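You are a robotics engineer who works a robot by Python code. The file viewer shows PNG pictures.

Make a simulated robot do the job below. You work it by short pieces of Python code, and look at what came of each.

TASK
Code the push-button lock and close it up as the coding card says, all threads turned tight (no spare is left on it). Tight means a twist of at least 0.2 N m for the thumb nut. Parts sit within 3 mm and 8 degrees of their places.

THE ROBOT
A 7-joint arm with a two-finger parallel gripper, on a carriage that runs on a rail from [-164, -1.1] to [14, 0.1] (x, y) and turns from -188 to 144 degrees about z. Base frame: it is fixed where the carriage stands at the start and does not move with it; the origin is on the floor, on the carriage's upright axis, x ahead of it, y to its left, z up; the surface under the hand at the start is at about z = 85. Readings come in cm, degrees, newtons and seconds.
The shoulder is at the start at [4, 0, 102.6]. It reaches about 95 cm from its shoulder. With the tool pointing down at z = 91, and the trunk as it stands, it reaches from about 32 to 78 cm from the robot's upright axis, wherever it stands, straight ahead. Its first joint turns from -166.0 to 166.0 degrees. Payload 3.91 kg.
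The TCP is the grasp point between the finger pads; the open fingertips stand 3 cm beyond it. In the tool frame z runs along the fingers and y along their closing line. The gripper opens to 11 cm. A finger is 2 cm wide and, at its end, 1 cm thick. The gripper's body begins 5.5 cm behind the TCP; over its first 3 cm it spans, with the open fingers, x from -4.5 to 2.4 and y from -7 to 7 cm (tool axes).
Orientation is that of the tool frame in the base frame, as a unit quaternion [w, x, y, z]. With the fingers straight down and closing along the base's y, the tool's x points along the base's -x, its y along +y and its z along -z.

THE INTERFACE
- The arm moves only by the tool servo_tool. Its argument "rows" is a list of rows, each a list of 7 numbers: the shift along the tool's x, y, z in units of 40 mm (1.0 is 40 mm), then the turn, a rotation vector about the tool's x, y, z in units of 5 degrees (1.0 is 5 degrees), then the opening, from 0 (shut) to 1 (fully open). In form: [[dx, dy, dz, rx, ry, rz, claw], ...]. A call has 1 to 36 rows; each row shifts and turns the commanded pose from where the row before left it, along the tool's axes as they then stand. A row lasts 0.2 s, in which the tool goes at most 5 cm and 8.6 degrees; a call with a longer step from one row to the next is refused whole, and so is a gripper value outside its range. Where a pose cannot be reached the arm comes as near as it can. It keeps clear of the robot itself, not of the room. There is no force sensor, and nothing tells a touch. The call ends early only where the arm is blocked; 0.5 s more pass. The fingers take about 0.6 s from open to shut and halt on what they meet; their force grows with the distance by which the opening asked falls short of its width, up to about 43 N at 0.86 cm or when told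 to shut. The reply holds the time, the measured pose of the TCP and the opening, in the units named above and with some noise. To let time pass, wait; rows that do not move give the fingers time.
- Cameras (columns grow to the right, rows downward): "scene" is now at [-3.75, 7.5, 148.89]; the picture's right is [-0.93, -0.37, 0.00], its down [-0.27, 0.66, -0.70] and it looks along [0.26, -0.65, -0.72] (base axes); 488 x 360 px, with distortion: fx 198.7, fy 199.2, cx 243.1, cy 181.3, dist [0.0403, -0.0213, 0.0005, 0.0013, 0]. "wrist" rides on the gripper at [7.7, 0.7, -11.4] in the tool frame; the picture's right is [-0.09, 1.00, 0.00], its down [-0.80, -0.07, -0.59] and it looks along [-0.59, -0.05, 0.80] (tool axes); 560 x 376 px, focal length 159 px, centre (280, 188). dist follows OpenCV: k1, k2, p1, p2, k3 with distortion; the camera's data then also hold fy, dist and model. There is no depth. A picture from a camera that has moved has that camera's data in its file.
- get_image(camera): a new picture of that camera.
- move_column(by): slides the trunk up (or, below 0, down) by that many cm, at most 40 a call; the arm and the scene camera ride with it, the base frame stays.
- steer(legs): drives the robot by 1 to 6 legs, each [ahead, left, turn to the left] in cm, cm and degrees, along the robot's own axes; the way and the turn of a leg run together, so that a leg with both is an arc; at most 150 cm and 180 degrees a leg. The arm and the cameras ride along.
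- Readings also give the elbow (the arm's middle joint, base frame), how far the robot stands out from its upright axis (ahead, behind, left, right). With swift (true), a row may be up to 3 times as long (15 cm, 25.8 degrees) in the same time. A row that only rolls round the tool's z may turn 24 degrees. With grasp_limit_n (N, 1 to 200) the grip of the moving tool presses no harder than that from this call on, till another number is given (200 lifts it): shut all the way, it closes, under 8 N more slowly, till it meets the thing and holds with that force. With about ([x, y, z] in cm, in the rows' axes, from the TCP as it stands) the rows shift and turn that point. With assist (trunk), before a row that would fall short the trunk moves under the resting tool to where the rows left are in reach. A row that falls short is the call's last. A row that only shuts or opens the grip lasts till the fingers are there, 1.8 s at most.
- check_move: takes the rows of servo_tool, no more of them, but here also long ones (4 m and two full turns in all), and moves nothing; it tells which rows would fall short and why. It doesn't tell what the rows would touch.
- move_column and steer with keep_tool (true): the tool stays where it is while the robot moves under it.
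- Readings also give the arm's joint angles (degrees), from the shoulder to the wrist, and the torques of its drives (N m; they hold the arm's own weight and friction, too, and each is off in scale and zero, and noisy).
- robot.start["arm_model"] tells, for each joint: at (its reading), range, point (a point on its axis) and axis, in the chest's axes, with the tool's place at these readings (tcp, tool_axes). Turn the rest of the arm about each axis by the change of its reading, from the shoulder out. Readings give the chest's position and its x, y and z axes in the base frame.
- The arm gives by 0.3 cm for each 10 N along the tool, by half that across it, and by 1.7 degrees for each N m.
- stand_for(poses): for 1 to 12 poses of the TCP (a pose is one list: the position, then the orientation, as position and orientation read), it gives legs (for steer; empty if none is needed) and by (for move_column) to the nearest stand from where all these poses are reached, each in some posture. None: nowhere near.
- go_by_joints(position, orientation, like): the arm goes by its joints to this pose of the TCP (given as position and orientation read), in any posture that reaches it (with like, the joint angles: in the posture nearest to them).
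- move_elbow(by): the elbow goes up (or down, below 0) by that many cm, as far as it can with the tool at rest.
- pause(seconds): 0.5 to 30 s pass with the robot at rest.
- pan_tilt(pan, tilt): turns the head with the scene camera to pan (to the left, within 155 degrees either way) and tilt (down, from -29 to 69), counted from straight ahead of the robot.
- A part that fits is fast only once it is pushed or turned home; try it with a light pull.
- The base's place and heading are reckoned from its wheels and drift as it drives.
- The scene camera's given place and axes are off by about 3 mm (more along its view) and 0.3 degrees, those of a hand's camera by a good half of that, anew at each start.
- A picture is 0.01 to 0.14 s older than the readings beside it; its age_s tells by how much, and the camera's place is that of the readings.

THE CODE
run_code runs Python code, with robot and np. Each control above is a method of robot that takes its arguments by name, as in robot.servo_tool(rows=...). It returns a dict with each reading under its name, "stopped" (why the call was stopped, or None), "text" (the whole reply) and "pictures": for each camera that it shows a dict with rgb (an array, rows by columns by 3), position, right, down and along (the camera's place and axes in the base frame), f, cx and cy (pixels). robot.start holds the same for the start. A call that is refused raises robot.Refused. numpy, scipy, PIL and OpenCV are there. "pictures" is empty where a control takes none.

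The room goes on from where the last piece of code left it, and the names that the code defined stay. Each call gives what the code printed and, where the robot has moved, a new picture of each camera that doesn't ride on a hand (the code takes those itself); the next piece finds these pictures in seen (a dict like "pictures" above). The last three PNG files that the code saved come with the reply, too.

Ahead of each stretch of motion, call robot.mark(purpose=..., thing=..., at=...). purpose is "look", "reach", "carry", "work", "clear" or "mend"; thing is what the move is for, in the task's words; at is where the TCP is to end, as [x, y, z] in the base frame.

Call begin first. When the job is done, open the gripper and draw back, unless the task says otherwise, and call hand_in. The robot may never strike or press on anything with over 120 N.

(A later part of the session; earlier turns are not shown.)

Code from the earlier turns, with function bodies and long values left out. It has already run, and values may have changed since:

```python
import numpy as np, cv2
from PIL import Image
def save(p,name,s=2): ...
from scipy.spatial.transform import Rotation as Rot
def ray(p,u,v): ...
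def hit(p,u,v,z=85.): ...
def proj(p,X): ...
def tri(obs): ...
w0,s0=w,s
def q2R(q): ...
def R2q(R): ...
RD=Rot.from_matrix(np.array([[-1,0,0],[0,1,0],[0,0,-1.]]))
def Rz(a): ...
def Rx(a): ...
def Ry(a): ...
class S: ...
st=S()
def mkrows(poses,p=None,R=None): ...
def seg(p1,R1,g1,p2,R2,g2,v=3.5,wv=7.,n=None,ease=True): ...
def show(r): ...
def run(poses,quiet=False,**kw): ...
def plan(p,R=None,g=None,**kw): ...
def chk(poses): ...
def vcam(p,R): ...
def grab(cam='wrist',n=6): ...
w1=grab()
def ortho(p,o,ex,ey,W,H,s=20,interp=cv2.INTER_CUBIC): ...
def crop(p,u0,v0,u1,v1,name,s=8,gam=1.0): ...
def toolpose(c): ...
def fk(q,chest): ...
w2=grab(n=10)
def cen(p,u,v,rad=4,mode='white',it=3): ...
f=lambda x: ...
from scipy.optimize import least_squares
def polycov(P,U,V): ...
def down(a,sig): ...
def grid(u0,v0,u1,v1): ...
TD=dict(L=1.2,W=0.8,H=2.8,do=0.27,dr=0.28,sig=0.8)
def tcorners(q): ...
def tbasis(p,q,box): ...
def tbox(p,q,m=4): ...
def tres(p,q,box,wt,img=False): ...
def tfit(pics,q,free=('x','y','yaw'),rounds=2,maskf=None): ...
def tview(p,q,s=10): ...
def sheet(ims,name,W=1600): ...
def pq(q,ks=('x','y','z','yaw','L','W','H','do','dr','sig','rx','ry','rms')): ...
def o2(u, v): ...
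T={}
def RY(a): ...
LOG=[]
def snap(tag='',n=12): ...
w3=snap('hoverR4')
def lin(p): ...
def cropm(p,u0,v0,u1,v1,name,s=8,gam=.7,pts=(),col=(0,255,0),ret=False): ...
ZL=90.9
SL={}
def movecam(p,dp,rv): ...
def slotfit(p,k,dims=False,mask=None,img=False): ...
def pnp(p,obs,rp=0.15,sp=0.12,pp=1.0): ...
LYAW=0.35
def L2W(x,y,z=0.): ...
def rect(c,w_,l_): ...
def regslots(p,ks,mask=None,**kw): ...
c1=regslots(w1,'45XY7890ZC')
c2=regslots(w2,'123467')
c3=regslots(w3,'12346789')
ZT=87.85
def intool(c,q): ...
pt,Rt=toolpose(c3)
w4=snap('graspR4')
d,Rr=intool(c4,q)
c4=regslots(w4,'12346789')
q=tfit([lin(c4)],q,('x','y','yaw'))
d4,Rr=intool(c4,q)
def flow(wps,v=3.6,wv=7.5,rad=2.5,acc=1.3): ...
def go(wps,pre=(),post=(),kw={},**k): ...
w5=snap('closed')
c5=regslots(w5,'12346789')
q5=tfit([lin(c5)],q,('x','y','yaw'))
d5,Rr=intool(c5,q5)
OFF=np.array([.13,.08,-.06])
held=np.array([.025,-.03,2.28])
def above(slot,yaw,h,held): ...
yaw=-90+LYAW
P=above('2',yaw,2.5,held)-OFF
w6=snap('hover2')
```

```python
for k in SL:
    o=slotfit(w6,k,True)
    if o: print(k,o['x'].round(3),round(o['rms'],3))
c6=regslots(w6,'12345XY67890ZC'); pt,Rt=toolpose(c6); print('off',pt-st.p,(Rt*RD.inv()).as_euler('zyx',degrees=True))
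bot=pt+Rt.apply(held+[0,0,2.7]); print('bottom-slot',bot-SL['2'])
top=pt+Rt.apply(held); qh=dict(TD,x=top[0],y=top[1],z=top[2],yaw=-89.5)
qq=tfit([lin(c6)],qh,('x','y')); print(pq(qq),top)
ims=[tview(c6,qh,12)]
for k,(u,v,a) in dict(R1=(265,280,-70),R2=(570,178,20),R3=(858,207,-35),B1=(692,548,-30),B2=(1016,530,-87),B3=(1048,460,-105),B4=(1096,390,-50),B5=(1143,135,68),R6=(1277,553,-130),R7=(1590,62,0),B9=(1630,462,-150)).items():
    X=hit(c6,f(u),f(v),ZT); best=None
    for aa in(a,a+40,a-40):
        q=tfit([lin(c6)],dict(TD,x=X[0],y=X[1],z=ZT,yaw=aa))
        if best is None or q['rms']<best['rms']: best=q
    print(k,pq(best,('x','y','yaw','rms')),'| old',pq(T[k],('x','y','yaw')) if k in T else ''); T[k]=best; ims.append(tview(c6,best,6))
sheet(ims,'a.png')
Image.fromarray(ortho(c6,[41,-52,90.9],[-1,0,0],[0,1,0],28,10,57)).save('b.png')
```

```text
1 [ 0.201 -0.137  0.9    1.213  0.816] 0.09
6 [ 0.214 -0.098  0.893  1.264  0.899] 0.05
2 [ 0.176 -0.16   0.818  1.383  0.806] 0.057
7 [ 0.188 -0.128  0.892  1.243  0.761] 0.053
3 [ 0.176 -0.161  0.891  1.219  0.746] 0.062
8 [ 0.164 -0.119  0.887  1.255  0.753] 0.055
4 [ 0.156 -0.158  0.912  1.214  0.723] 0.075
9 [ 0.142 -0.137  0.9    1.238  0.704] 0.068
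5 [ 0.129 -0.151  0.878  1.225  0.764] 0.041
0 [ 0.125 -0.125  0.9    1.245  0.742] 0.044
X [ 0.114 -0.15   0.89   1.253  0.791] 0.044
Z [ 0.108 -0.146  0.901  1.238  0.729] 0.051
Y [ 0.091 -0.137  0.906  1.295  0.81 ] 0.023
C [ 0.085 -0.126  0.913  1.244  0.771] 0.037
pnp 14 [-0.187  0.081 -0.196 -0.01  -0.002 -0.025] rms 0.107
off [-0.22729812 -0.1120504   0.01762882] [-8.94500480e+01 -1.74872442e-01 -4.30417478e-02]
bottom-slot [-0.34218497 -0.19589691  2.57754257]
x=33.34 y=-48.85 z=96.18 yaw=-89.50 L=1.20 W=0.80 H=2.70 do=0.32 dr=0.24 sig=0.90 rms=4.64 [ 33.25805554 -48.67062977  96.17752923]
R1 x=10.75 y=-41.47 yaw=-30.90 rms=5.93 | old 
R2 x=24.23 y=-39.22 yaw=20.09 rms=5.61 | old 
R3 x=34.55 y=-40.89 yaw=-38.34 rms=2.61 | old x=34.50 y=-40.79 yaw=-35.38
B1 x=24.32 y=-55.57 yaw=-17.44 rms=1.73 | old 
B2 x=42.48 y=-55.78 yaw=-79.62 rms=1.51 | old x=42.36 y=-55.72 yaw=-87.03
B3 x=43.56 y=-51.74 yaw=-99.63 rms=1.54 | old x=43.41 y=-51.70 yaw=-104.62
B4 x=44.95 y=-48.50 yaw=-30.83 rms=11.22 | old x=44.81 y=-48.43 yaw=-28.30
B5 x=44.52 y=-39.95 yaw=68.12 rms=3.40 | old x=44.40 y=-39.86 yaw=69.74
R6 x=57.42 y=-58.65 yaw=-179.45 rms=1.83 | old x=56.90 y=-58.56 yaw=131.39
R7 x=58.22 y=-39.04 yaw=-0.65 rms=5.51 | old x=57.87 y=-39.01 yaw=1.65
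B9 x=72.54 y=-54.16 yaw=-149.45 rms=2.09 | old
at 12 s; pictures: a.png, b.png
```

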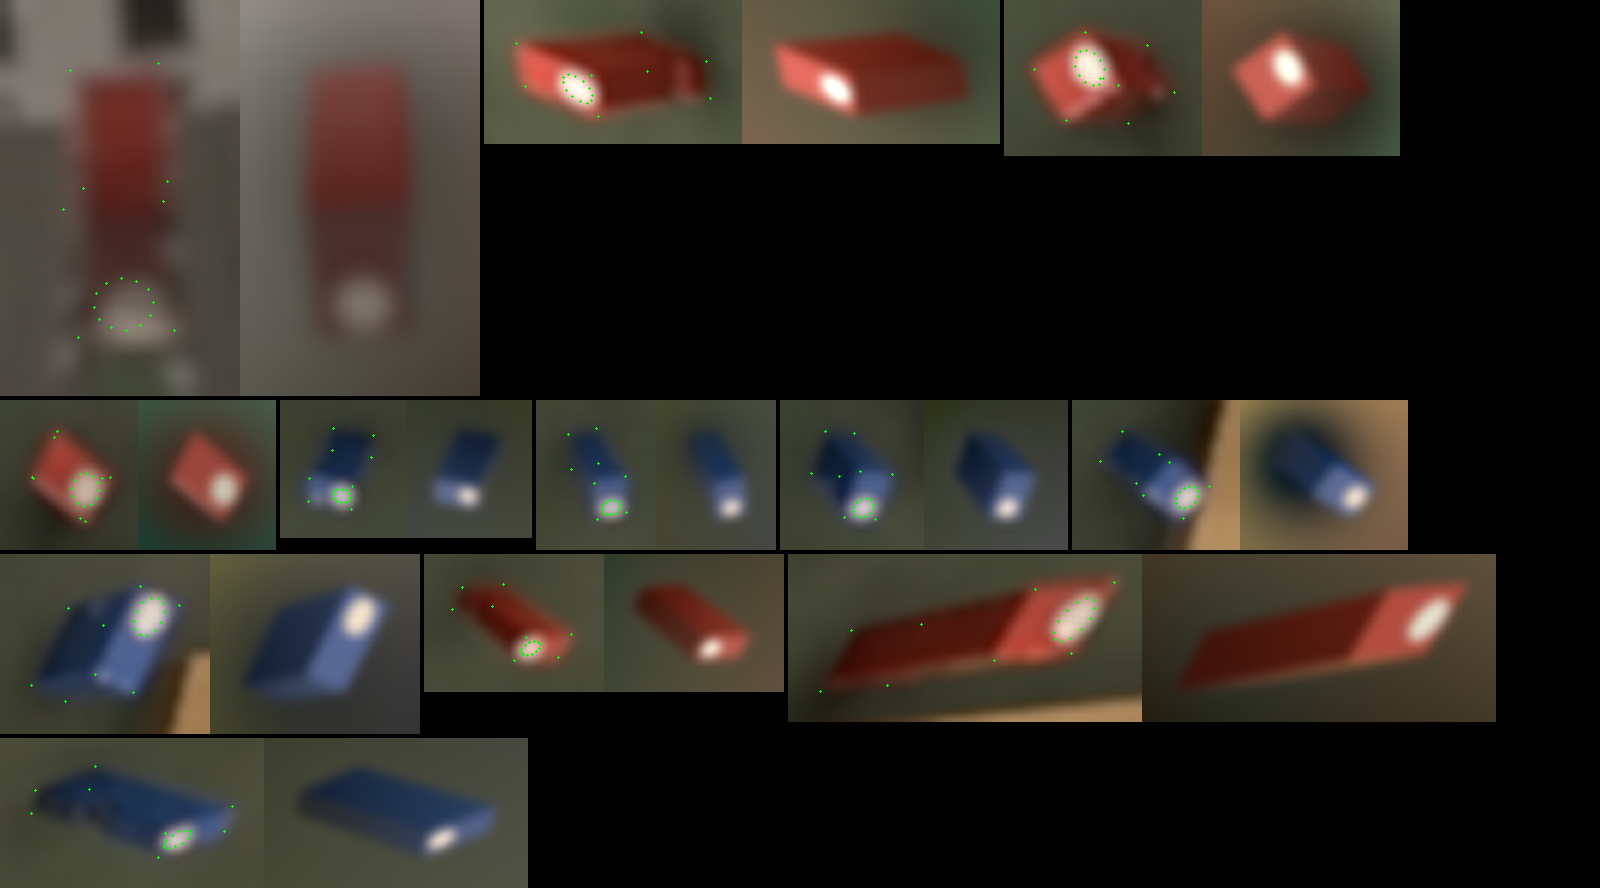

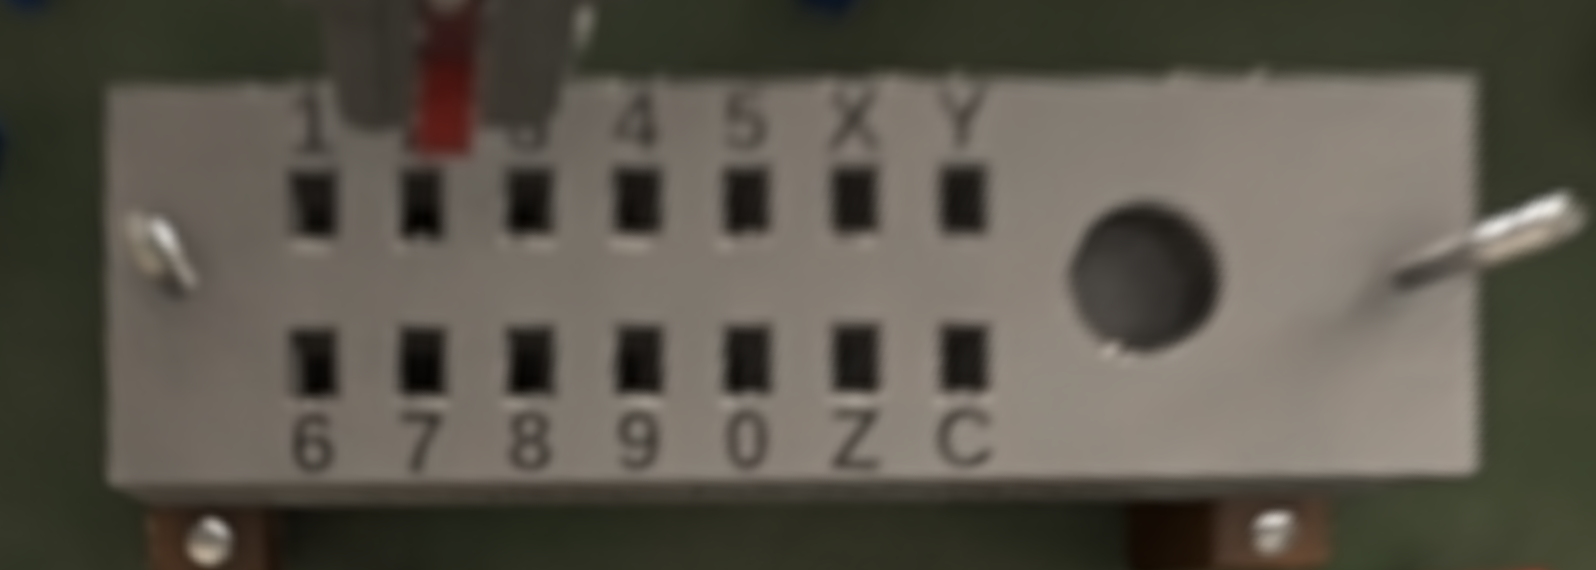

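```python
def nrm(p,b,s=16,gam=.7):
    a=p['f32'][b[1]:b[3],b[0]:b[2]]; a=a/np.percentile(a,97)*230
    a=cv2.resize(a,None,fx=s,fy=s,interpolation=cv2.INTER_CUBIC); a=np.ascontiguousarray((255*(np.clip(a,0,255)/255)**gam).astype(np.uint8))
    for x in range(-b[0]%10,b[2]-b[0],10):
        for y in range(-b[1]%10,b[3]-b[1],10): cv2.circle(a,(int((x+.5)*s),int((y+.5)*s)),2,(0,255,255),-1)
    return a
sheet([nrm(p,(256,145,304,215)) for p in(w5,w6)],'a.png')
for (u,v) in((335,216),(385,213),(220,223),(332,354)):
    print([np.round(cen(p,u,v,7,'dark'),2) for p in(w3,w4,w5,w6)])
print([p['age_s'] for p in (w3,w4,w5,w6)])
```

```text
[array([335.69, 215.75]), array([335.52, 215.53]), array([335.5 , 215.51]), array([334.6 , 215.55])]
[array([385.87, 212.37]), array([385.83, 212.21]), array([385.75, 212.21]), array([384.07, 212.36])]
[array([221.49, 221.9 ]), array([221.58, 221.74]), array([221.61, 221.77]), array([221.55, 222.46])]
[array([331.99, 352.11]), array([332.09, 352.24]), array([331.97, 351.95]), array([330.92, 352.15])]
[0.119, 0.09, 0.111, 0.09]
at 12 s; pictures: a.png
```

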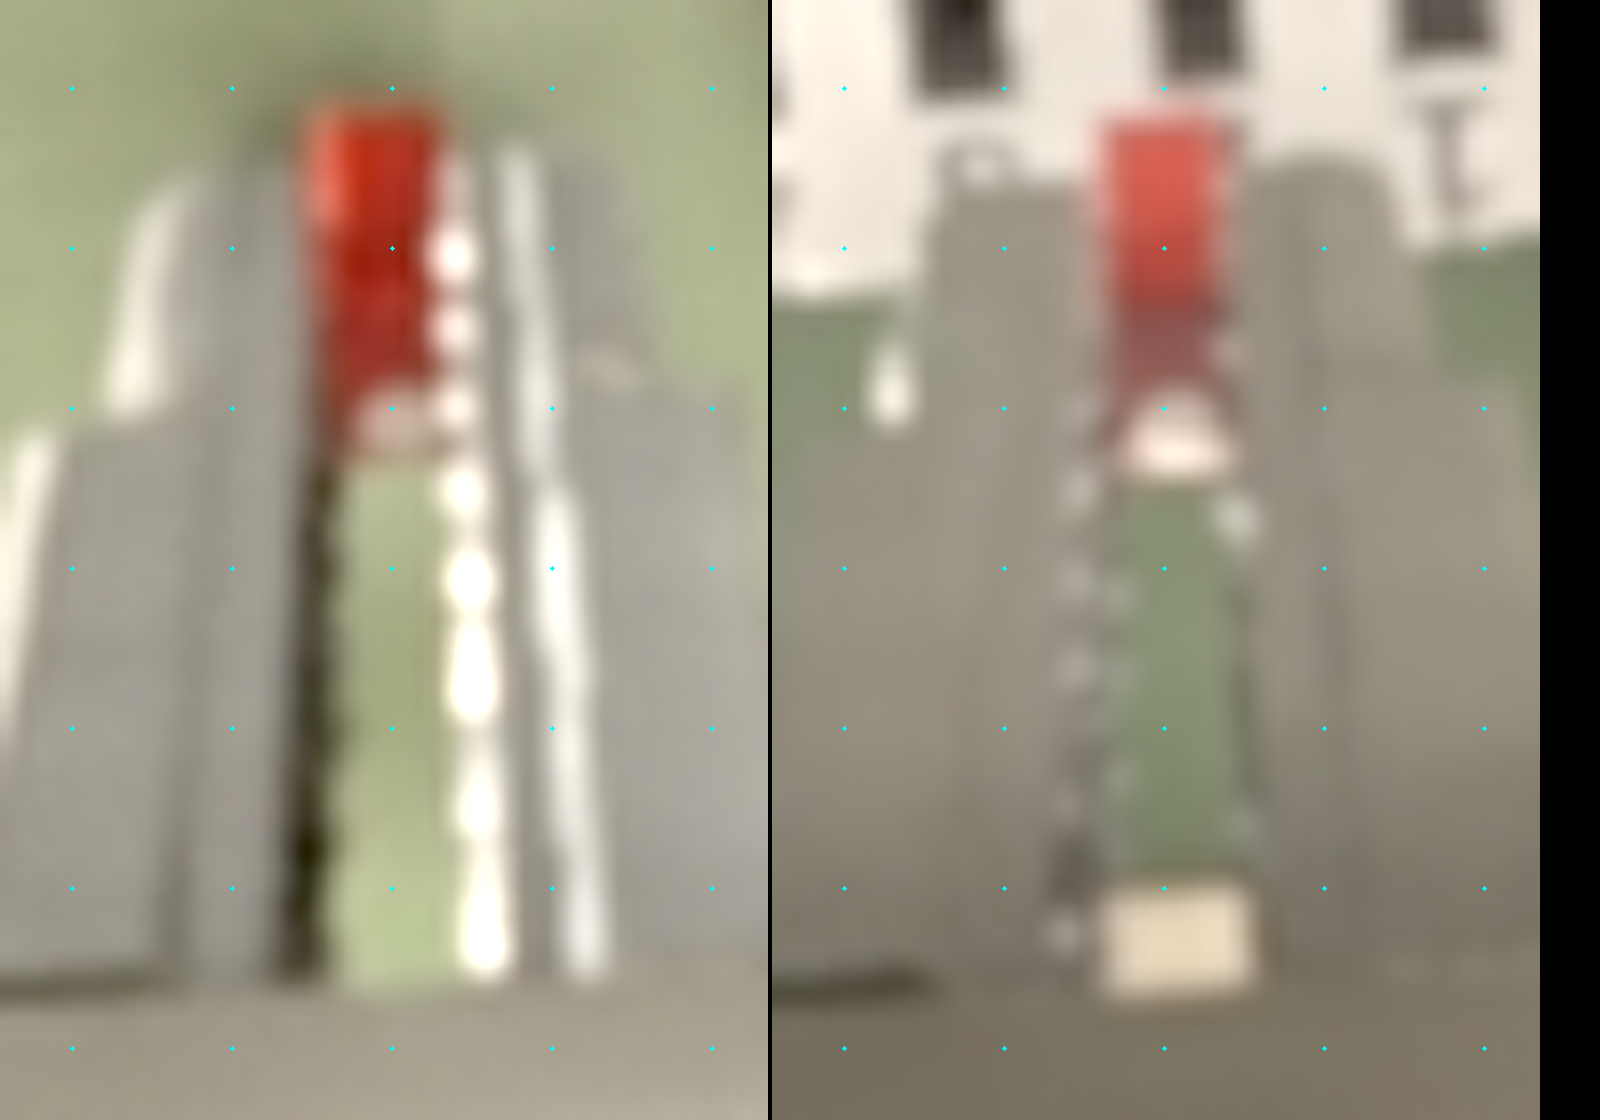

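```python
np.set_printoptions(linewidth=200,suppress=True,precision=3)
for nm,p in(('w4',w4),('w5',w5),('w6',w6)):
    a=(p['f32']/255)**2.2*1000; ch=a[...,0]-a[...,1]
    print(nm); print(' u272..288 R-G',ch[154:158,272:289].mean(0).round()); print(' u272..288 G  ',a[154:158,272:289,1].mean(0).round())
    print(' v147..178 R-G',ch[147:179,278:282].mean(1).round()); print(' v147..178 G  ',a[147:179,278:282,1].mean(1).round())
print(proj(c6,tcorners(qh)[0]),proj(c6,tcorners(qh)[1]))
```

```text
w4
 u272..288 R-G [-0.  1.  6. 16. 28. 27. 23. 22. 21. 19. 17. 14.  8.  3.  1. -0. -0.]
 u272..288 G   [ 9.  8.  7.  7.  4.  1.  0.  0.  0.  0.  1.  2.  5.  7.  8.  9. 10.]
 v147..178 R-G [-0. -0.  0.  2.  7. 11. 15. 18. 21. 22. 24. 25. 27. 29. 33. 41. 51. 58. 60. 58. 54. 53. 52. 45. 39. 35. 23. 10.  2. -2. -3. -3.]
 v147..178 G   [  7.   6.   5.   4.   3.   1.   0.   0.   0.   0.   1.   1.   1.   1.   1.   1.   3.   5.   6.   7.   8.  21.  56.  96. 108.  88.  48.  25.  22.  23.  24.  24.]
w5
 u272..288 R-G [ 1.  2.  7. 19. 31. 28. 21. 19. 18. 16. 13. 14.  9.  3.  1.  1.  1.]
 u272..288 G   [ 9.  8.  6.  5.  4.  1.  0.  0.  0.  0.  1.  7. 16. 14. 11. 20. 28.]
 v147..178 R-G [-1. -1.  0.  3.  7. 13. 16. 19. 19. 18. 17. 15. 13. 12. 12. 13. 14. 13. 11. 11. 10. 10. 11. 11. 10.  8.  6.  3. -0. -2. -2. -2.]
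 v147..178 G   [10.  9.  8.  6.  4.  2.  1.  0.  0.  0.  0.  0.  0.  0.  0.  0.  0.  0.  0.  0.  0.  1.  5. 11. 14. 13. 12. 17. 21. 21. 21. 20.]
w6
 u272..288 R-G [10. 12. 20. 42. 68. 79. 84. 91. 93. 91. 84. 69. 41. 19. 10.  8.  7.]
 u272..288 G   [81. 85. 83. 72. 45. 19. 10.  8.  8.  8. 11. 19. 29. 36. 46. 48. 43.]
 v147..178 R-G [ 9. 10. 12. 24. 51. 72. 78. 90. 94. 91. 85. 78. 69. 60. 55. 46. 34. 26. 22. 21. 22. 22. 23. 24. 27. 34. 35. 18.  4. -1. -4. -5.]
 v147..178 G   [ 53.  56.  62.  74.  73.  38.  13.  10.   9.   8.   8.   7.   6.   4.   4.   4.   4.   5.   6.   7.   7.  10.  21.  43.  65.  99. 115.  69.  32.  28.  30.  30.]
[[284.027 173.006]
 [283.126 162.272]
 [274.811 162.934]
 [276.081 173.612]] [[283.481 160.666]
 [282.67  150.765]
 [275.391 151.372]
 [276.487 161.227]]
at 12 s; pictures: none, as the robot has not moved
```

```python
from scipy.optimize import nnls
FILLED={}; PROT=0.9
def box3(c,R,lo,hi): return np.array([c+R.apply([x,y,z]) for x in(lo[0],hi[0]) for y in(lo[1],hi[1]) for z in(lo[2],hi[2])])
def hullmask(m,p,X):
    d=(X-p['position'])@p['along']
    if d.min()<1: return
    cv2.fillConvexPoly(m,cv2.convexHull((proj(p,X)*16).astype(np.int32)),1,shift=4)
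EXTRA=[]
def occl(p,heldbox=None,skip=(),dil=2,lock=True):
    m=np.zeros((376,560),np.uint8); pt,R=toolpose(p); g=p['read']['gripper_width']/2 if 'read' in p else 5.5
    for s_ in(1,-1):
        hullmask(m,p,box3(pt,R,(-1.05,s_*g,-6),(1.05,s_*(g+1.05),3.05))); hullmask(m,p,box3(pt,R,(-1.05,s_*g,-6),(1.05,s_*(g+1.7),.5)))
    cv2.fillConvexPoly(m,np.array([[140,240],[165,213],[400,197],[425,225],[495,330],[480,376],[85,376],[85,330]]),1)
    if heldbox is not None: hullmask(m,p,box3(pt,R,*heldbox))
    if lock:
        for k in p.get('filled',{}):
            if k not in skip: hullmask(m,p,box3(SL[k],Rz(LYAW),(-.45,-.65,0),(.45,.65,PROT)))
        for x in(7.9,-13.5): hullmask(m,p,box3(L2W(x,0),Rz(0),(-.4,-.4,0),(.4,.4,3.1)))
        for X in EXTRA: hullmask(m,p,X)
    return 1-cv2.dilate(m,np.ones((2*dil+1,2*dil+1),np.uint8)).astype(float)
GX,GY=np.meshgrid(np.arange(-.6,.601,.05),np.arange(-.6,.601,.05))
def labc(k): return SL[k]+Rz(LYAW).apply([0,(1.38 if k in'67890ZC' else -1.38),0])
def labgeo(p,k,mask):
    c=labc(k); cells=c+Rz(LYAW).apply(np.c_[GX.ravel(),GY.ravel(),0*GX.ravel()])
    if (c-p['position'])@p['along']<3: return None
    P=proj(p,cells); O=proj(p,rect(c,1.7,1.06)); b=(int(O[:,0].min())-1,int(O[:,1].min())-1,int(O[:,0].max())+2,int(O[:,1].max())+2)
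    if b[0]<0 or b[1]<0 or b[2]>560 or b[3]>376: return None
    U,V=grid(*b); wt=down(polycov(O,U,V),.05)>.6; ok=wt&(mask[b[1]:b[3],b[0]:b[2]]>.5)
    if ok.sum()<.72*wt.sum() or ok.sum()<25: return None
    vs,us=np.nonzero(ok); us=us+b[0];vs=vs+b[1]; I=((p['f32'][vs,us]/255)**2.2).mean(1)
    J=proj(p,[c+[.05,0,0],c+[0,.05,0]])-proj(p,c); return dict(P=P,uv=np.c_[us,vs].astype(float),I=I,area=abs(np.linalg.det(J)),c=c,frac=ok.sum()/wt.sum())
def labA(g,d=(0,0),sig=.8,sel=slice(None)):
    e=g['uv'][:,None]-g['P'][None,sel]-d; return np.exp(-(e**2).sum(-1)/(2*sig*sig))*g['area']/(2*np.pi*sig*sig)
LT={}
def labfit(p,k,mask):
    g=labgeo(p,k,mask)
    if g is None or k not in LT: return None
    sel=LT[k]>.01; t=LT[k][sel]; n=(g['uv']-g['uv'].mean(0))/10; sc=np.percentile(g['I'],80)
    def res(d):
        A=np.c_[np.ones(len(n)),n,labA(g,d,sel=sel)@t]; co=np.linalg.lstsq(A,g['I']/sc,rcond=None)[0]; res.co=co; return A@co-g['I']/sc
    sol=least_squares(res,np.zeros(2),loss='soft_l1',f_scale=.05); res(sol.x)
    return dict(uv=proj(p,g['c'])[0]+sol.x,d=sol.x,rms=sol.fun.std(),amp=-res.co[3]/res.co[0],frac=g['frac'])
def buildlab(views,ks=None):
    N=GX.shape[0]; D=np.diff(np.eye(N),axis=0); Rg=np.r_[np.kron(np.eye(N),D),np.kron(D,np.eye(N))]*.06
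    for k in (ks or SL):
        As=[];bs=[]
        for p in views:
            g=labgeo(p,k,p['mask'])
            if g is None: continue
            A=labA(g); n=(g['uv']-g['uv'].mean(0))/10; B=np.c_[np.ones(len(n)),n]
            if k in LT: co=np.linalg.lstsq(np.c_[B,A@LT[k]],g['I'],rcond=None)[0][:3]
            else: s_=g['I']>np.percentile(g['I'],60); co=np.linalg.lstsq(B[s_],g['I'][s_],rcond=None)[0]
            As.append(A); bs.append(1-g['I']/(B@co))
        if As: LT[k]=nnls(np.vstack(As+[Rg]),np.r_[np.concatenate(bs),np.zeros(len(Rg))],maxiter=20000)[0]
def reglab(p,mask=None,rp=.12,slots='',quiet=False,its=2):
    c=p
    for it in range(its):
        m=occl(c,p.get('heldbox')) if mask is None else mask; obs=[];nm=''
        for k in LT:
            o=labfit(c,k,m)
            if o and o['rms']<.09 and o['amp']>.45 and np.abs(o['d']).max()<3.5: obs.append((labc(k),o['uv']));nm+=k
        nm+='|'
        for k in slots:
            o=slotfit(c,k,mask=m)
            if o and o['rms']<.1: obs.append((SL[k],o['uv']));nm+=k
        if len(obs)<2: print('too few',nm); return None
        c,x,e=pnp(p,obs,rp=rp,sp=.1,pp=.3)
    if not quiet: print('reg',nm,x.round(3),'rms',e.std().round(3))
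    c['mask']=occl(c,p.get('heldbox')); c['obs']=obs; return c
c6['heldbox']=(held+[-.6,-.4,0],held+[.6,.4,2.7])
for c in(c1,c2,c3,c4,c6): c['mask']=occl(c,c.get('heldbox'))
buildlab([c3,c4]); buildlab([c3,c4])
for it in range(2):
    c1,c6,c2=[reglab(c) or c for c in(c1,c6,c2)]
    buildlab([c1,c3,c4,c6]); 
for c in(c1,c2,c3,c4,c6): reglab(c)
sheet([cv2.cvtColor(cv2.resize((np.clip(LT[k].reshape(GX.shape)[:,::-1],0,1)*255).astype(np.uint8),None,fx=8,fy=8,interpolation=cv2.INTER_CUBIC),cv2.COLOR_GRAY2RGB) for k in '12345XY67890ZC' if k in LT],'a.png',1430)
pt,Rt=toolpose(c6); print('bottom-slot',pt+Rt.apply(held+[0,0,2.7])-SL['2'])
```

```text
reg 678495| [-0.021  0.044  0.023  0.006 -0.03   0.019] rms 0.065
reg 678495| [-0.001  0.019  0.007 -0.004 -0.006  0.013] rms 0.064
reg 162734| [-0.021  0.034  0.058  0.02  -0.039  0.143] rms 0.05
reg 6784950XZYC| [-0.019 -0.008  0.008  0.015 -0.026  0.035] rms 0.043
reg 6784950XZYC| [-0.007  0.016 -0.012 -0.052 -0.029 -0.017] rms 0.049
reg 162734| [-0.02  -0.003  0.01   0.018 -0.039  0.028] rms 0.043
reg 6784950XZYC| [-0.011 -0.007 -0.001  0.013 -0.024  0.014] rms 0.041
reg 162734| [-0.015 -0.005  0.009  0.016 -0.035  0.008] rms 0.04
reg 162738495| [-0.022 -0.018  0.002  0.064 -0.066 -0.03 ] rms 0.051
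reg 1627384| [ 0.001  0.003 -0.004 -0.01  -0.007  0.014] rms 0.012
reg 6784950XZYC| [-0.008  0.013 -0.002 -0.038 -0.023  0.002] rms 0.047
bottom-slot [-0.341 -0.177  2.579]
at 12 s; pictures: a.png
```

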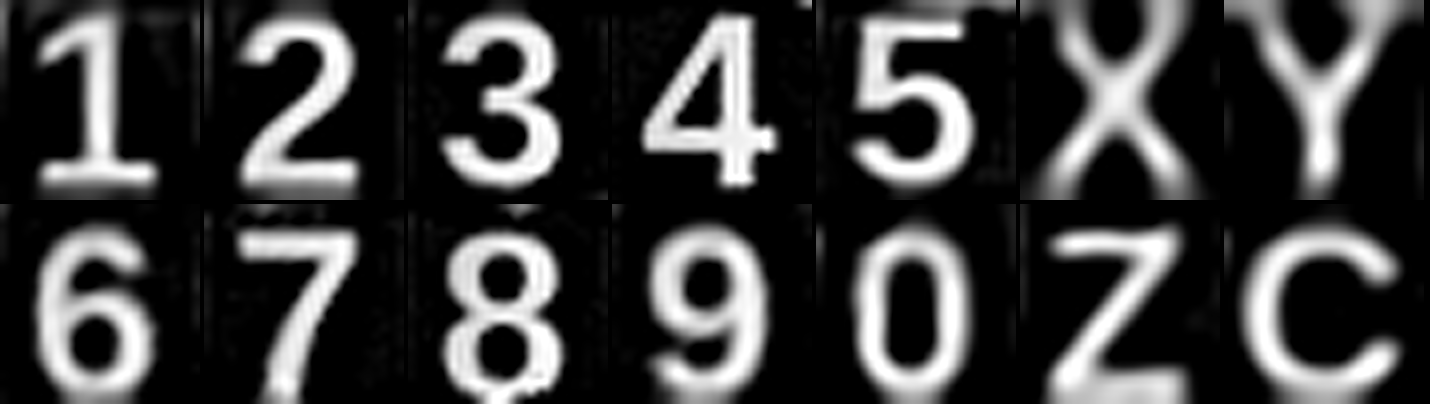

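```python
def look(tag,slots='',n=12,hb=True,rp=.12):
    c=snap(tag,n); c['filled']=dict(FILLED)
    if hb and st.held is not None: c['heldbox']=(st.held-st.hs,st.held+st.hs+[0,0,2.7])
    c2_=reglab(c,slots=slots,rp=rp)
    if c2_ is not None:
        LOG[-1]=c2_; pt,Rt=toolpose(c2_); print('  off',(pt-st.p).round(3),np.degrees((Rt*st.R.inv()).as_rotvec()).round(2)); return c2_
    return c
st.held=held; st.hs=np.array([.6,.4,0])
def gap(c,slot):
    pt,Rt=toolpose(c); e=pt+Rt.apply(st.held+[0,0,2.7])-SL[slot]; print('  foot-slot',e.round(3)); return e
e=gap(c6,'2')
go([(*(st.p-e+[0,0,.3]),-89.85,0)],v=1.5,acc=.6)
c7=look('near2',slots='6789045XYZC'); e=gap(c7,'2')
def vis(c,slot,name='a.png'):
    pt,Rt=toolpose(c); pts=list(rect(SL[slot],.9,1.3))
    a=cropm(c,245,120,315,190,'',11,.7,pts,ret=True); b=cropm(c,245,120,315,190,'',11,.7,box3(pt,Rt,st.held-st.hs,st.held+st.hs+[0,0,2.7]) if st.held is not None else (),ret=True)
    sheet([a,b],name)
vis(c7,'2')
```

```text
foot-slot [-0.341 -0.177  2.579]
pos [33.87, -48.44, 96.11] rpy [-89.8  -0.2   0. ] w 0.69 stop None t 12.9
 q [69.8, 25.9, -2.6, 100.9, 1.5, 53.2, 16.6] tau [-0.4, -16.65, -0.69, -8.63, -0.11, 0.12, -0.08]
 err [ 0.02 -0.04 -0.05] [ 0.   -0.16  0.01]
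[4]near2 cam-cmd [-0.04 -0.11 -0.02] [ 0.1  -0.13  0.03] fk-cmd [ 0.11 -0.03 -0.11]
reg 6784950XZYC|678904XYZC [-0.222  0.063 -0.022 -0.136 -0.048 -0.105] rms 0.112
  off [-0.267 -0.07  -0.02 ] [-0.04 -0.18 -0.08]
  foot-slot [-0.04   0.024  0.261]
at 13 s; pictures: scene, a.png
```

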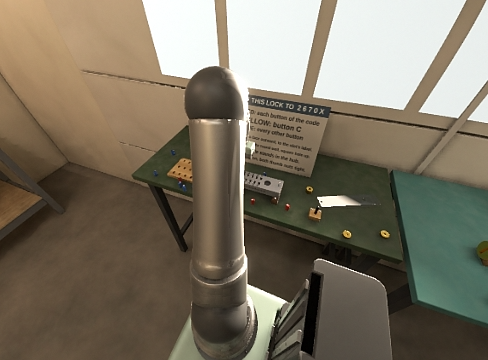

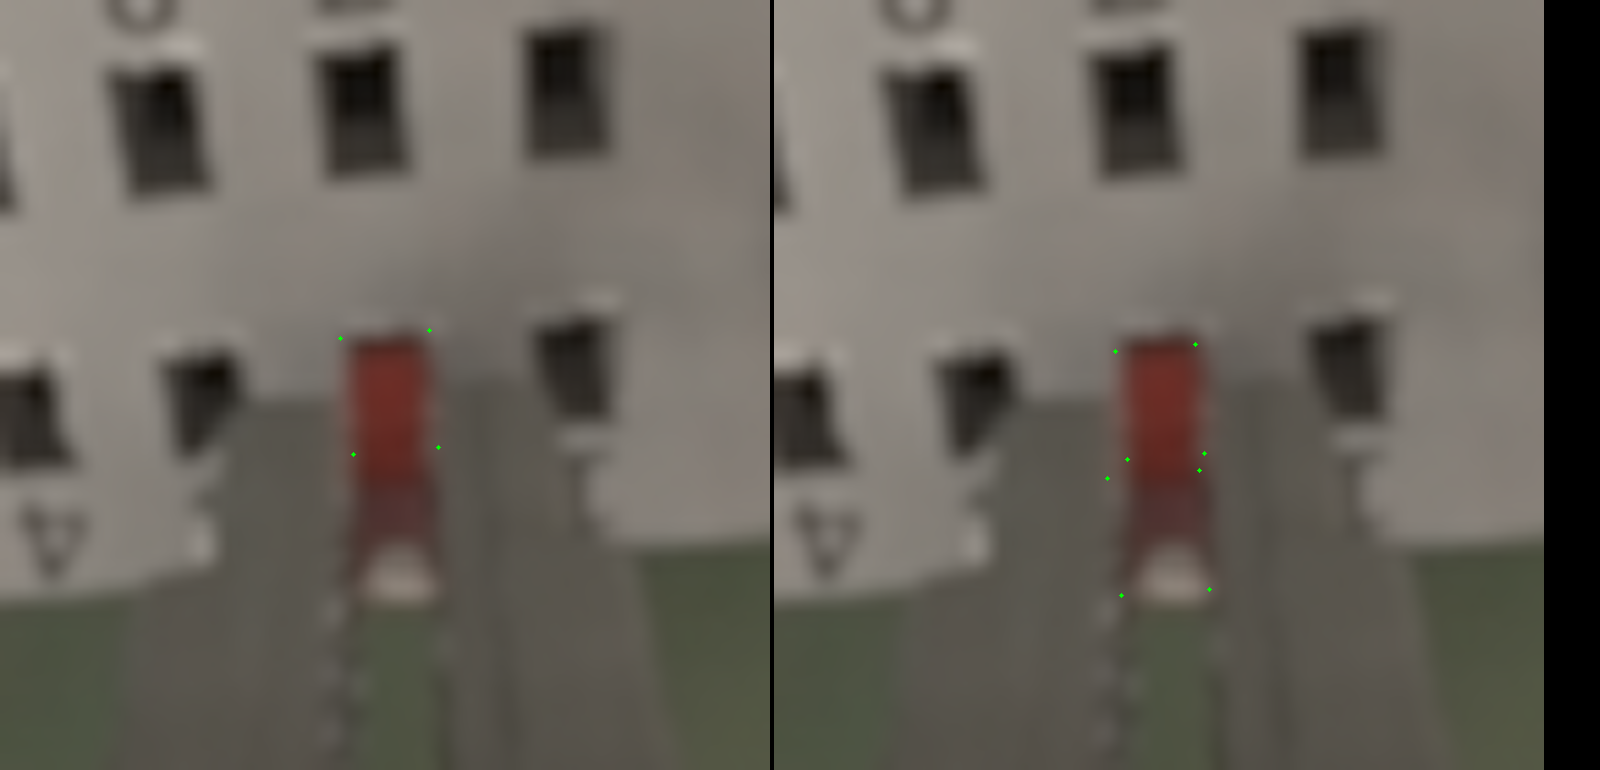

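```python
run(plan(st.p+[.025,-.02,-.08],n=1)+seg(st.p+[.025,-.02,-.08],st.R,0,st.p+[.025,-.02,-.76],st.R,0,n=3,ease=False))
c8=look('in2',slots='6789045XYZC'); e=gap(c8,'2'); vis(c8,'2')
```

```text
pos [33.88, -48.41, 95.42] rpy [-89.8  -0.2   0. ] w 0.69 stop None t 14.0
 q [71.1, 26.4, -0.8, 101.3, 0.4, 52.2, 17.7] tau [-1.7, -16.83, 0.39, -8.88, 0.19, 0.1, -0.05]
 err [0.01 0.01 0.02] [ 0.   -0.16  0.01]
[5]in2 cam-cmd [-0.15  0.09 -0.  ] [ 0.15 -0.03  0.04] fk-cmd [ 0.14 -0.01 -0.02]
reg 6784950XZYC|6789045XYZC [-0.075 -0.054 -0.051 -0.172 -0.017 -0.12 ] rms 0.124
  off [-0.241  0.006 -0.029] [-0.02 -0.05 -0.08]
  foot-slot [-0.001  0.081 -0.508]
at 14 s; pictures: scene, a.png
```

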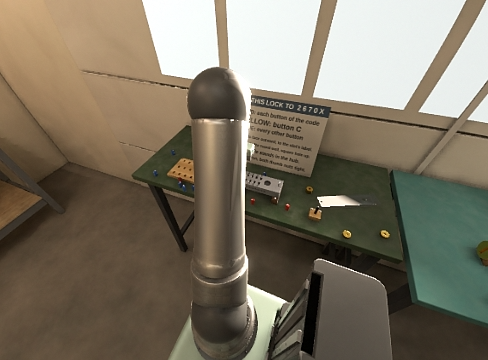

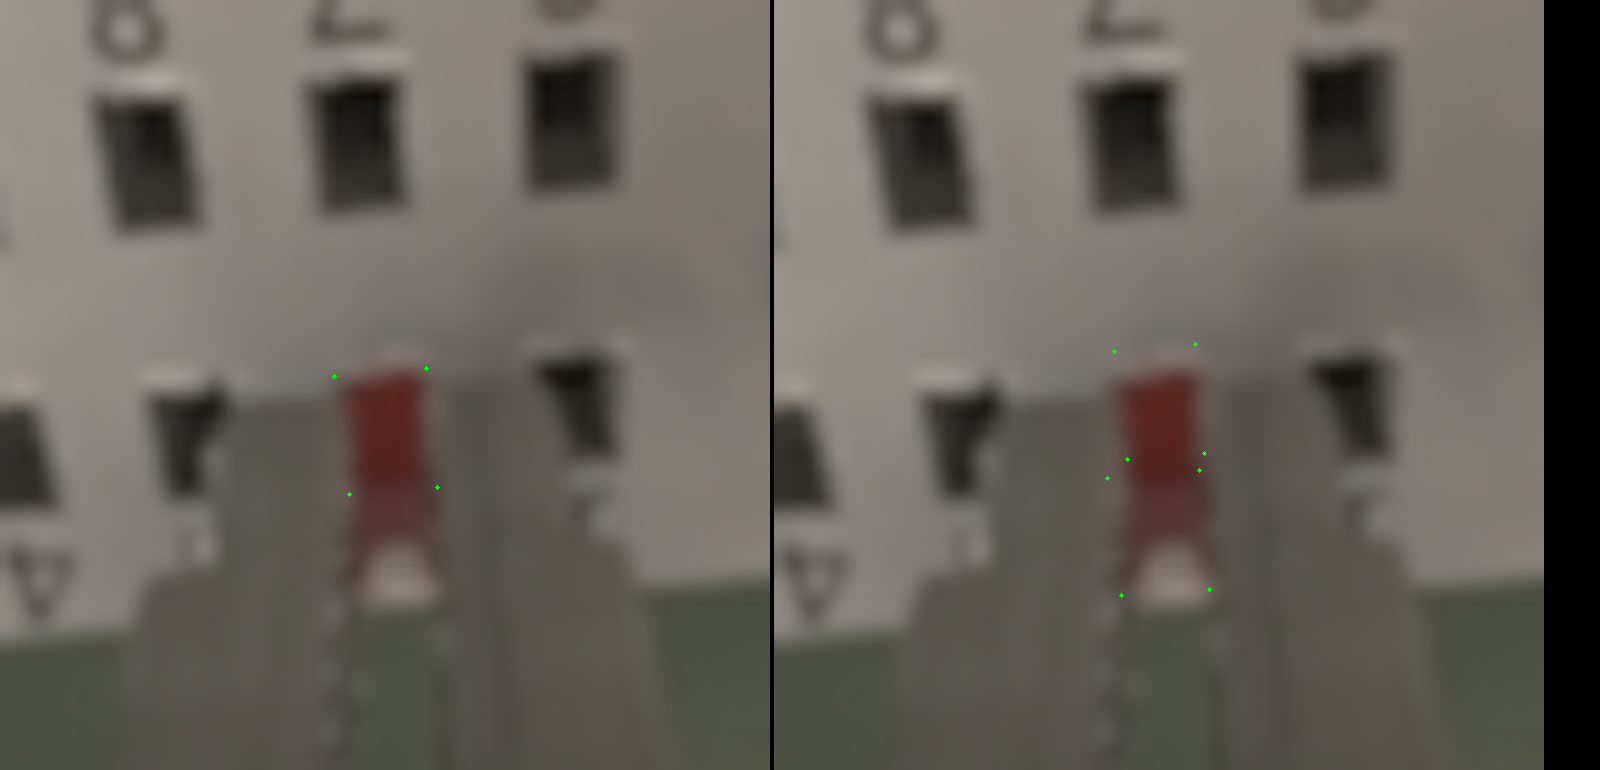

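```python
P=st.p+[0,-.06,-1.25]
run(plan(P,n=3)+[(P,st.R,.14)])
st.held=None
c9=look('rel2',slots='678905XYZC')
q=tfit([lin(c9)],dict(TD,x=SL['2'][0],y=SL['2'][1],z=ZL+.9,yaw=-90+LYAW,H=.9),('x','z')); print(pq(q))
vis(c9,'2')
```

```text
pos [33.86, -48.63, 94.05] rpy [-89.8  -0.2  -0.1] w 1.6 stop None t 15.3
 q [71.1, 27.5, -0.8, 101.8, 0.6, 50.6, 17.5] tau [-0.05, -16.93, -0.76, -8.89, -0.08, 0.19, -0.07]
 err [-0.01 -0.15 -0.1 ] [-0.08 -0.24  0.01]
[6]rel2 cam-cmd [-0.03 -0.16  0.05] [-0.02 -0.03  0.12] fk-cmd [ 0.21 -0.   -0.02]
reg 678950XZYC|678905XYZC [-0.162  0.148 -0.08  -0.102 -0.054 -0.164] rms 0.131
  off [-0.206 -0.033 -0.015] [-0.13 -0.08 -0.05]
x=33.63 y=-48.48 z=91.95 yaw=-89.65 L=1.20 W=0.80 H=0.90 do=0.32 dr=0.24 sig=0.90 rms=3.08
at 15 s; pictures: scene, a.png
```

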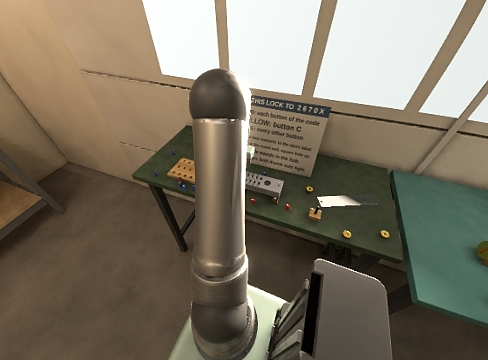

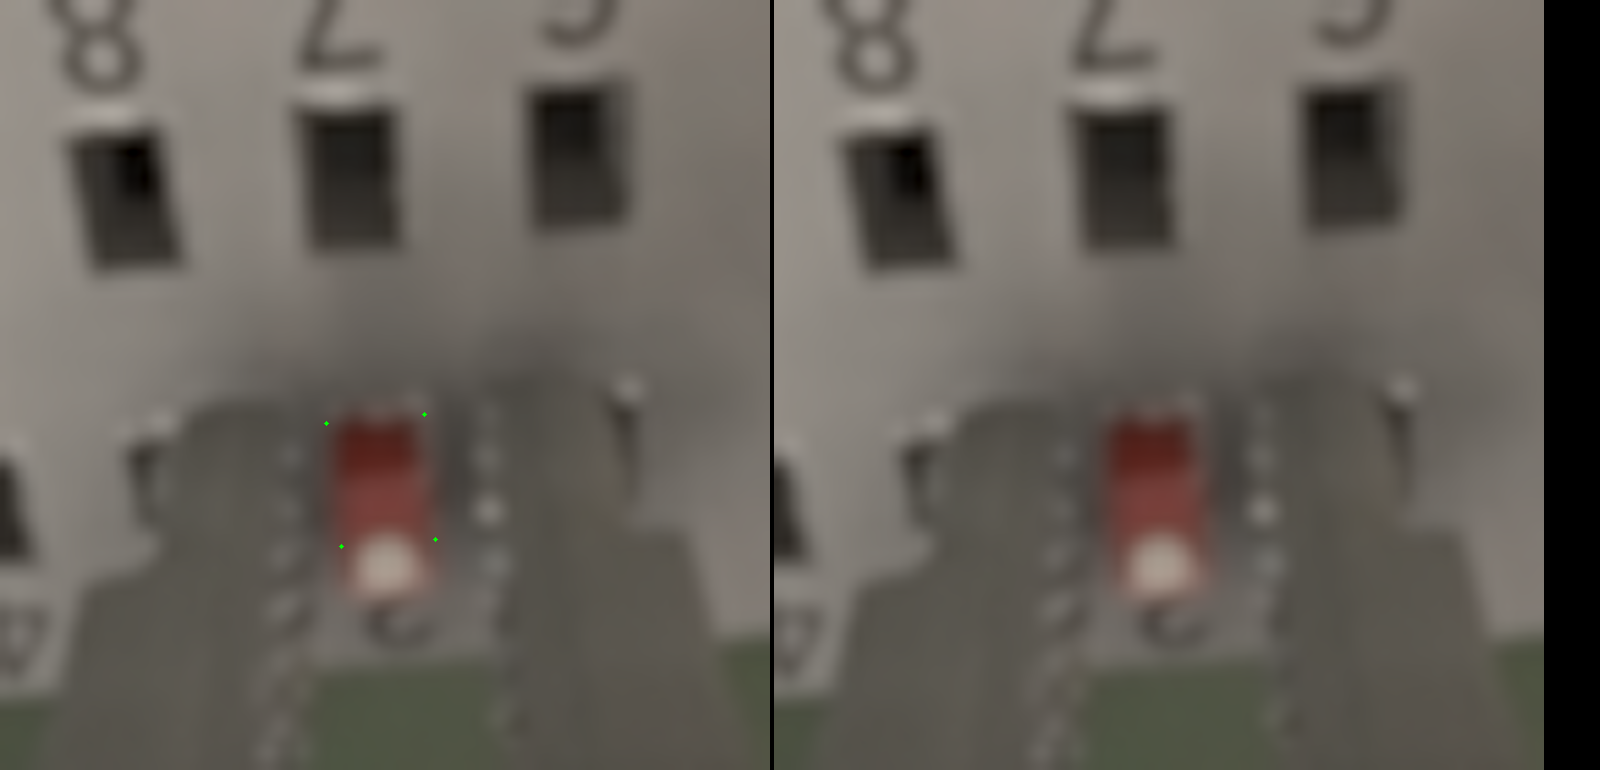

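```python
FILLED['2']='R'; q=tfit([lin(c9)],dict(TD,x=SL['2'][0],y=SL['2'][1],z=ZL+.9,yaw=-90+LYAW,H=.9),('x','y')); print(pq(q))
ims=[]
for c,k in((c4,'4'),(c3,'4'),(c3,'5'),(c9,'8')):
    u,v=proj(c,SL[k])[0].astype(int); b=(max(u-20,0),max(v-18,0),u+20,max(v-18,0)+36)
    a=cropm(c,*b,'',19,.5,ret=True)
    for d,col in((0,(0,255,0)),(1.4,(255,0,0)),(1.8,(255,255,0)),(2.2,(0,255,255))):
        for pt in (proj(c,rect(SL[k]-[0,0,d],.9,1.3))-b[:2]+.5)*19: cv2.circle(a,tuple(int(round(x)) for x in pt),3,col,-1)
    ims.append(a)
sheet(ims,'a.png')
```

```text
x=33.62 y=-48.56 z=91.80 yaw=-89.65 L=1.20 W=0.80 H=0.90 do=0.32 dr=0.24 sig=0.90 rms=3.08
at 15 s; pictures: a.png
```

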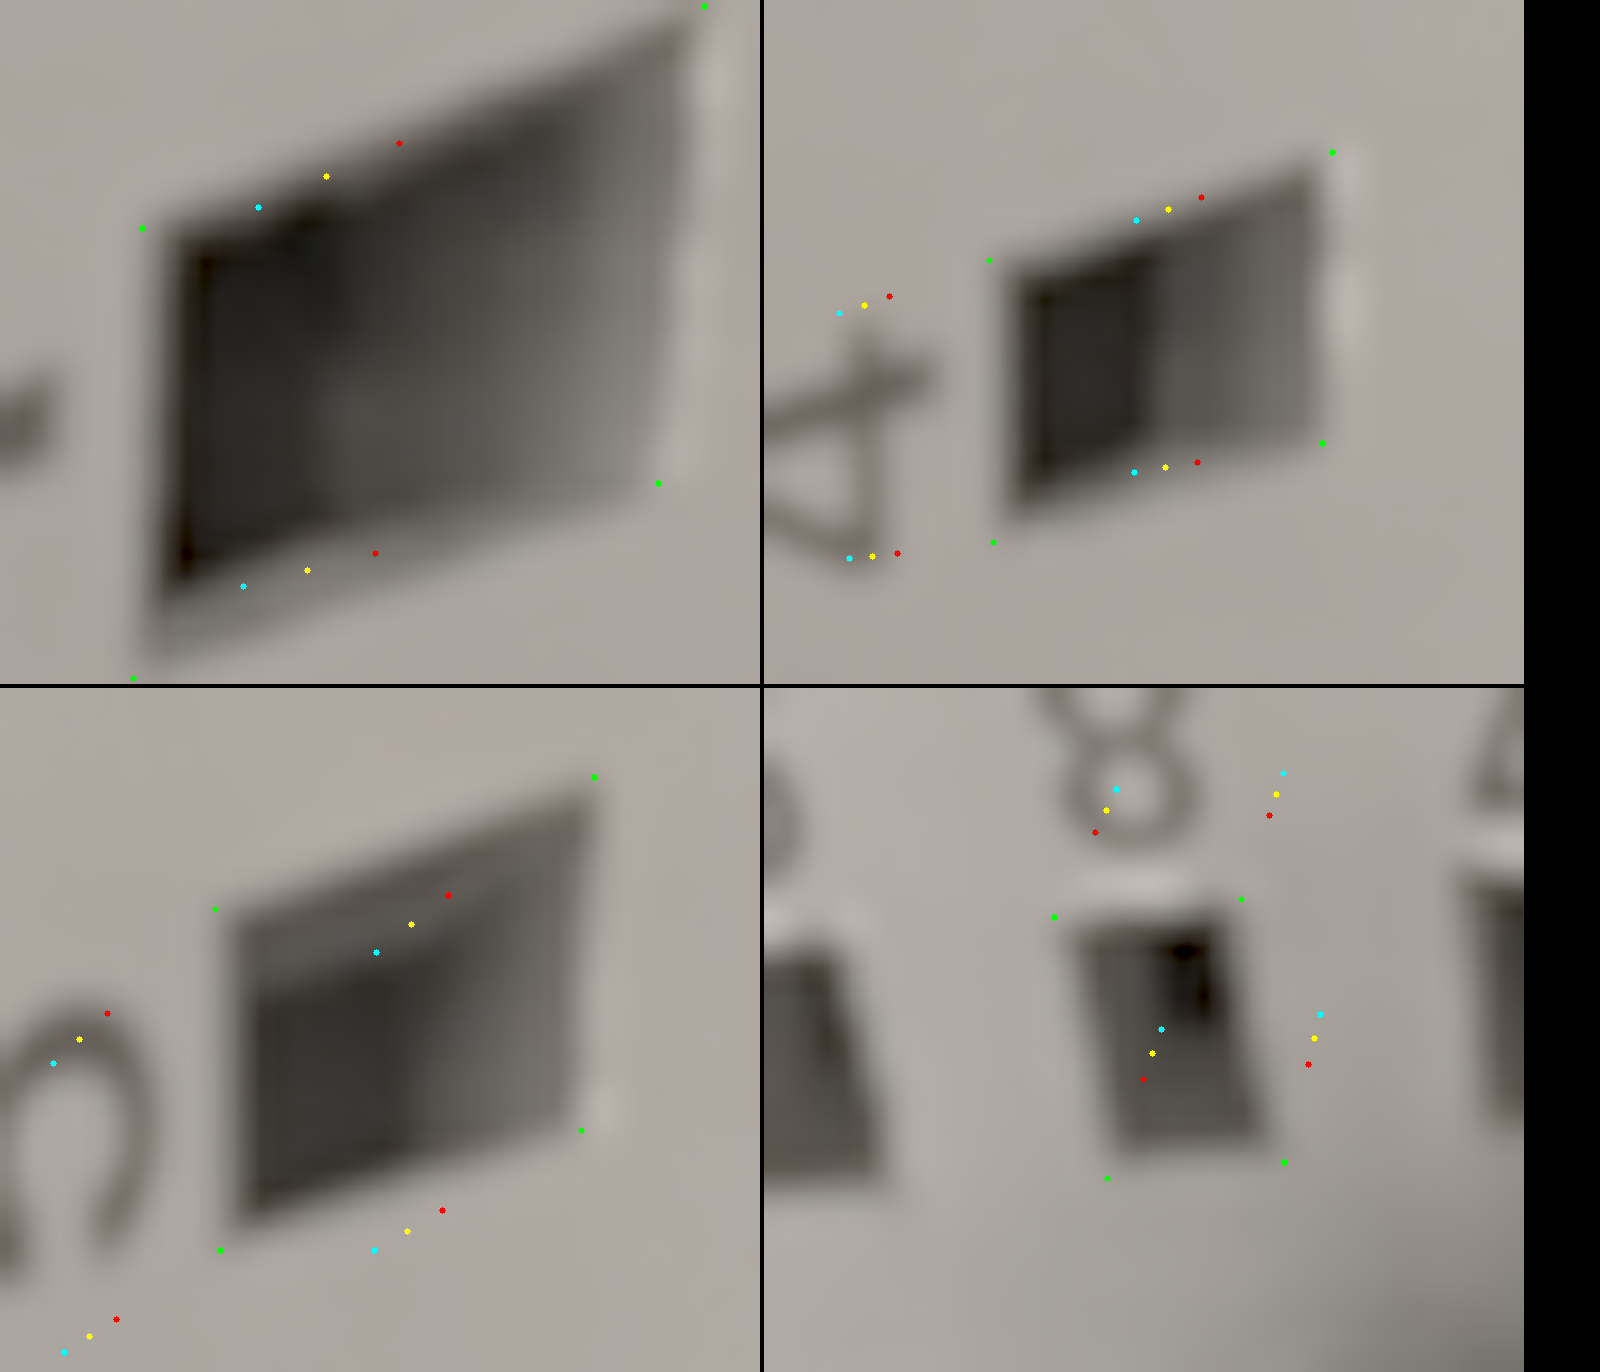

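```python
def fpts(c,g=None):
    pt,R=toolpose(c); g=(c['read']['gripper_width'] if g is None else g)/2
    return [pt+R.apply([x,s_*(g+y),z]) for s_ in(1,-1) for x,y,z in((1,0,3),(-1,0,3),(1,1,3),(1,1,.3),(1,1.6,.3),(1,0,0),(1,0,-2))]
ims=[cropm(w2,185,145,245,215,'',12,.8,fpts(w2,11),ret=True),cropm(w2,325,138,390,208,'',12,.8,fpts(w2,11),ret=True),cropm(w0,185,145,245,215,'',12,.8,fpts(w0,11),ret=True) if 'f32' in w0 else cropm(w1,185,145,245,215,'',12,.8,fpts(w1,11),ret=True),cropm(c6,250,140,315,210,'',12,.6,fpts(c6),ret=True)]
sheet(ims,'a.png')
for a,b in(((1282,487),(1215,213)),((1176,488),(1179,329)),((1278,545),(1294,205)),((1275,597),(1375,196))):
    A=cen(c2,f(a[0]),f(a[1]),8,'dark');B=cen(c6,f(b[0]),f(b[1]),8,'dark'); print('tray hole',tri([(c2,*A),(c6,*B)]))
print('foot screw',tri([(c2,*cen(c2,f(1274),f(228),7)),(c6,*cen(c6,f(946),f(257),6)),(c1,*cen(c1,f(1257),f(557),6))]))
```

```text
tray hole (array([ 48.458, -42.145,  86.768]), [array([-0.06,  0.01]), array([-0.01, -0.05])])
tray hole (array([ 48.538, -46.34 ,  86.654]), [array([-0.09,  0.02]), array([-0.01, -0.09])])
tray hole (array([ 51.486, -42.109,  86.677]), [array([-0.11,  0.01]), array([-0.01, -0.1 ])])
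tray hole (array([ 54.478, -42.105,  86.665]), [array([-0.11,  0.01]), array([-0.02, -0.11])])
foot screw (array([ 37.834, -42.806,  87.796]), [array([ 0.99, -0.22]), array([-0.31,  0.78]), array([-0.11,  0.18])])
at 15 s; pictures: a.png
```

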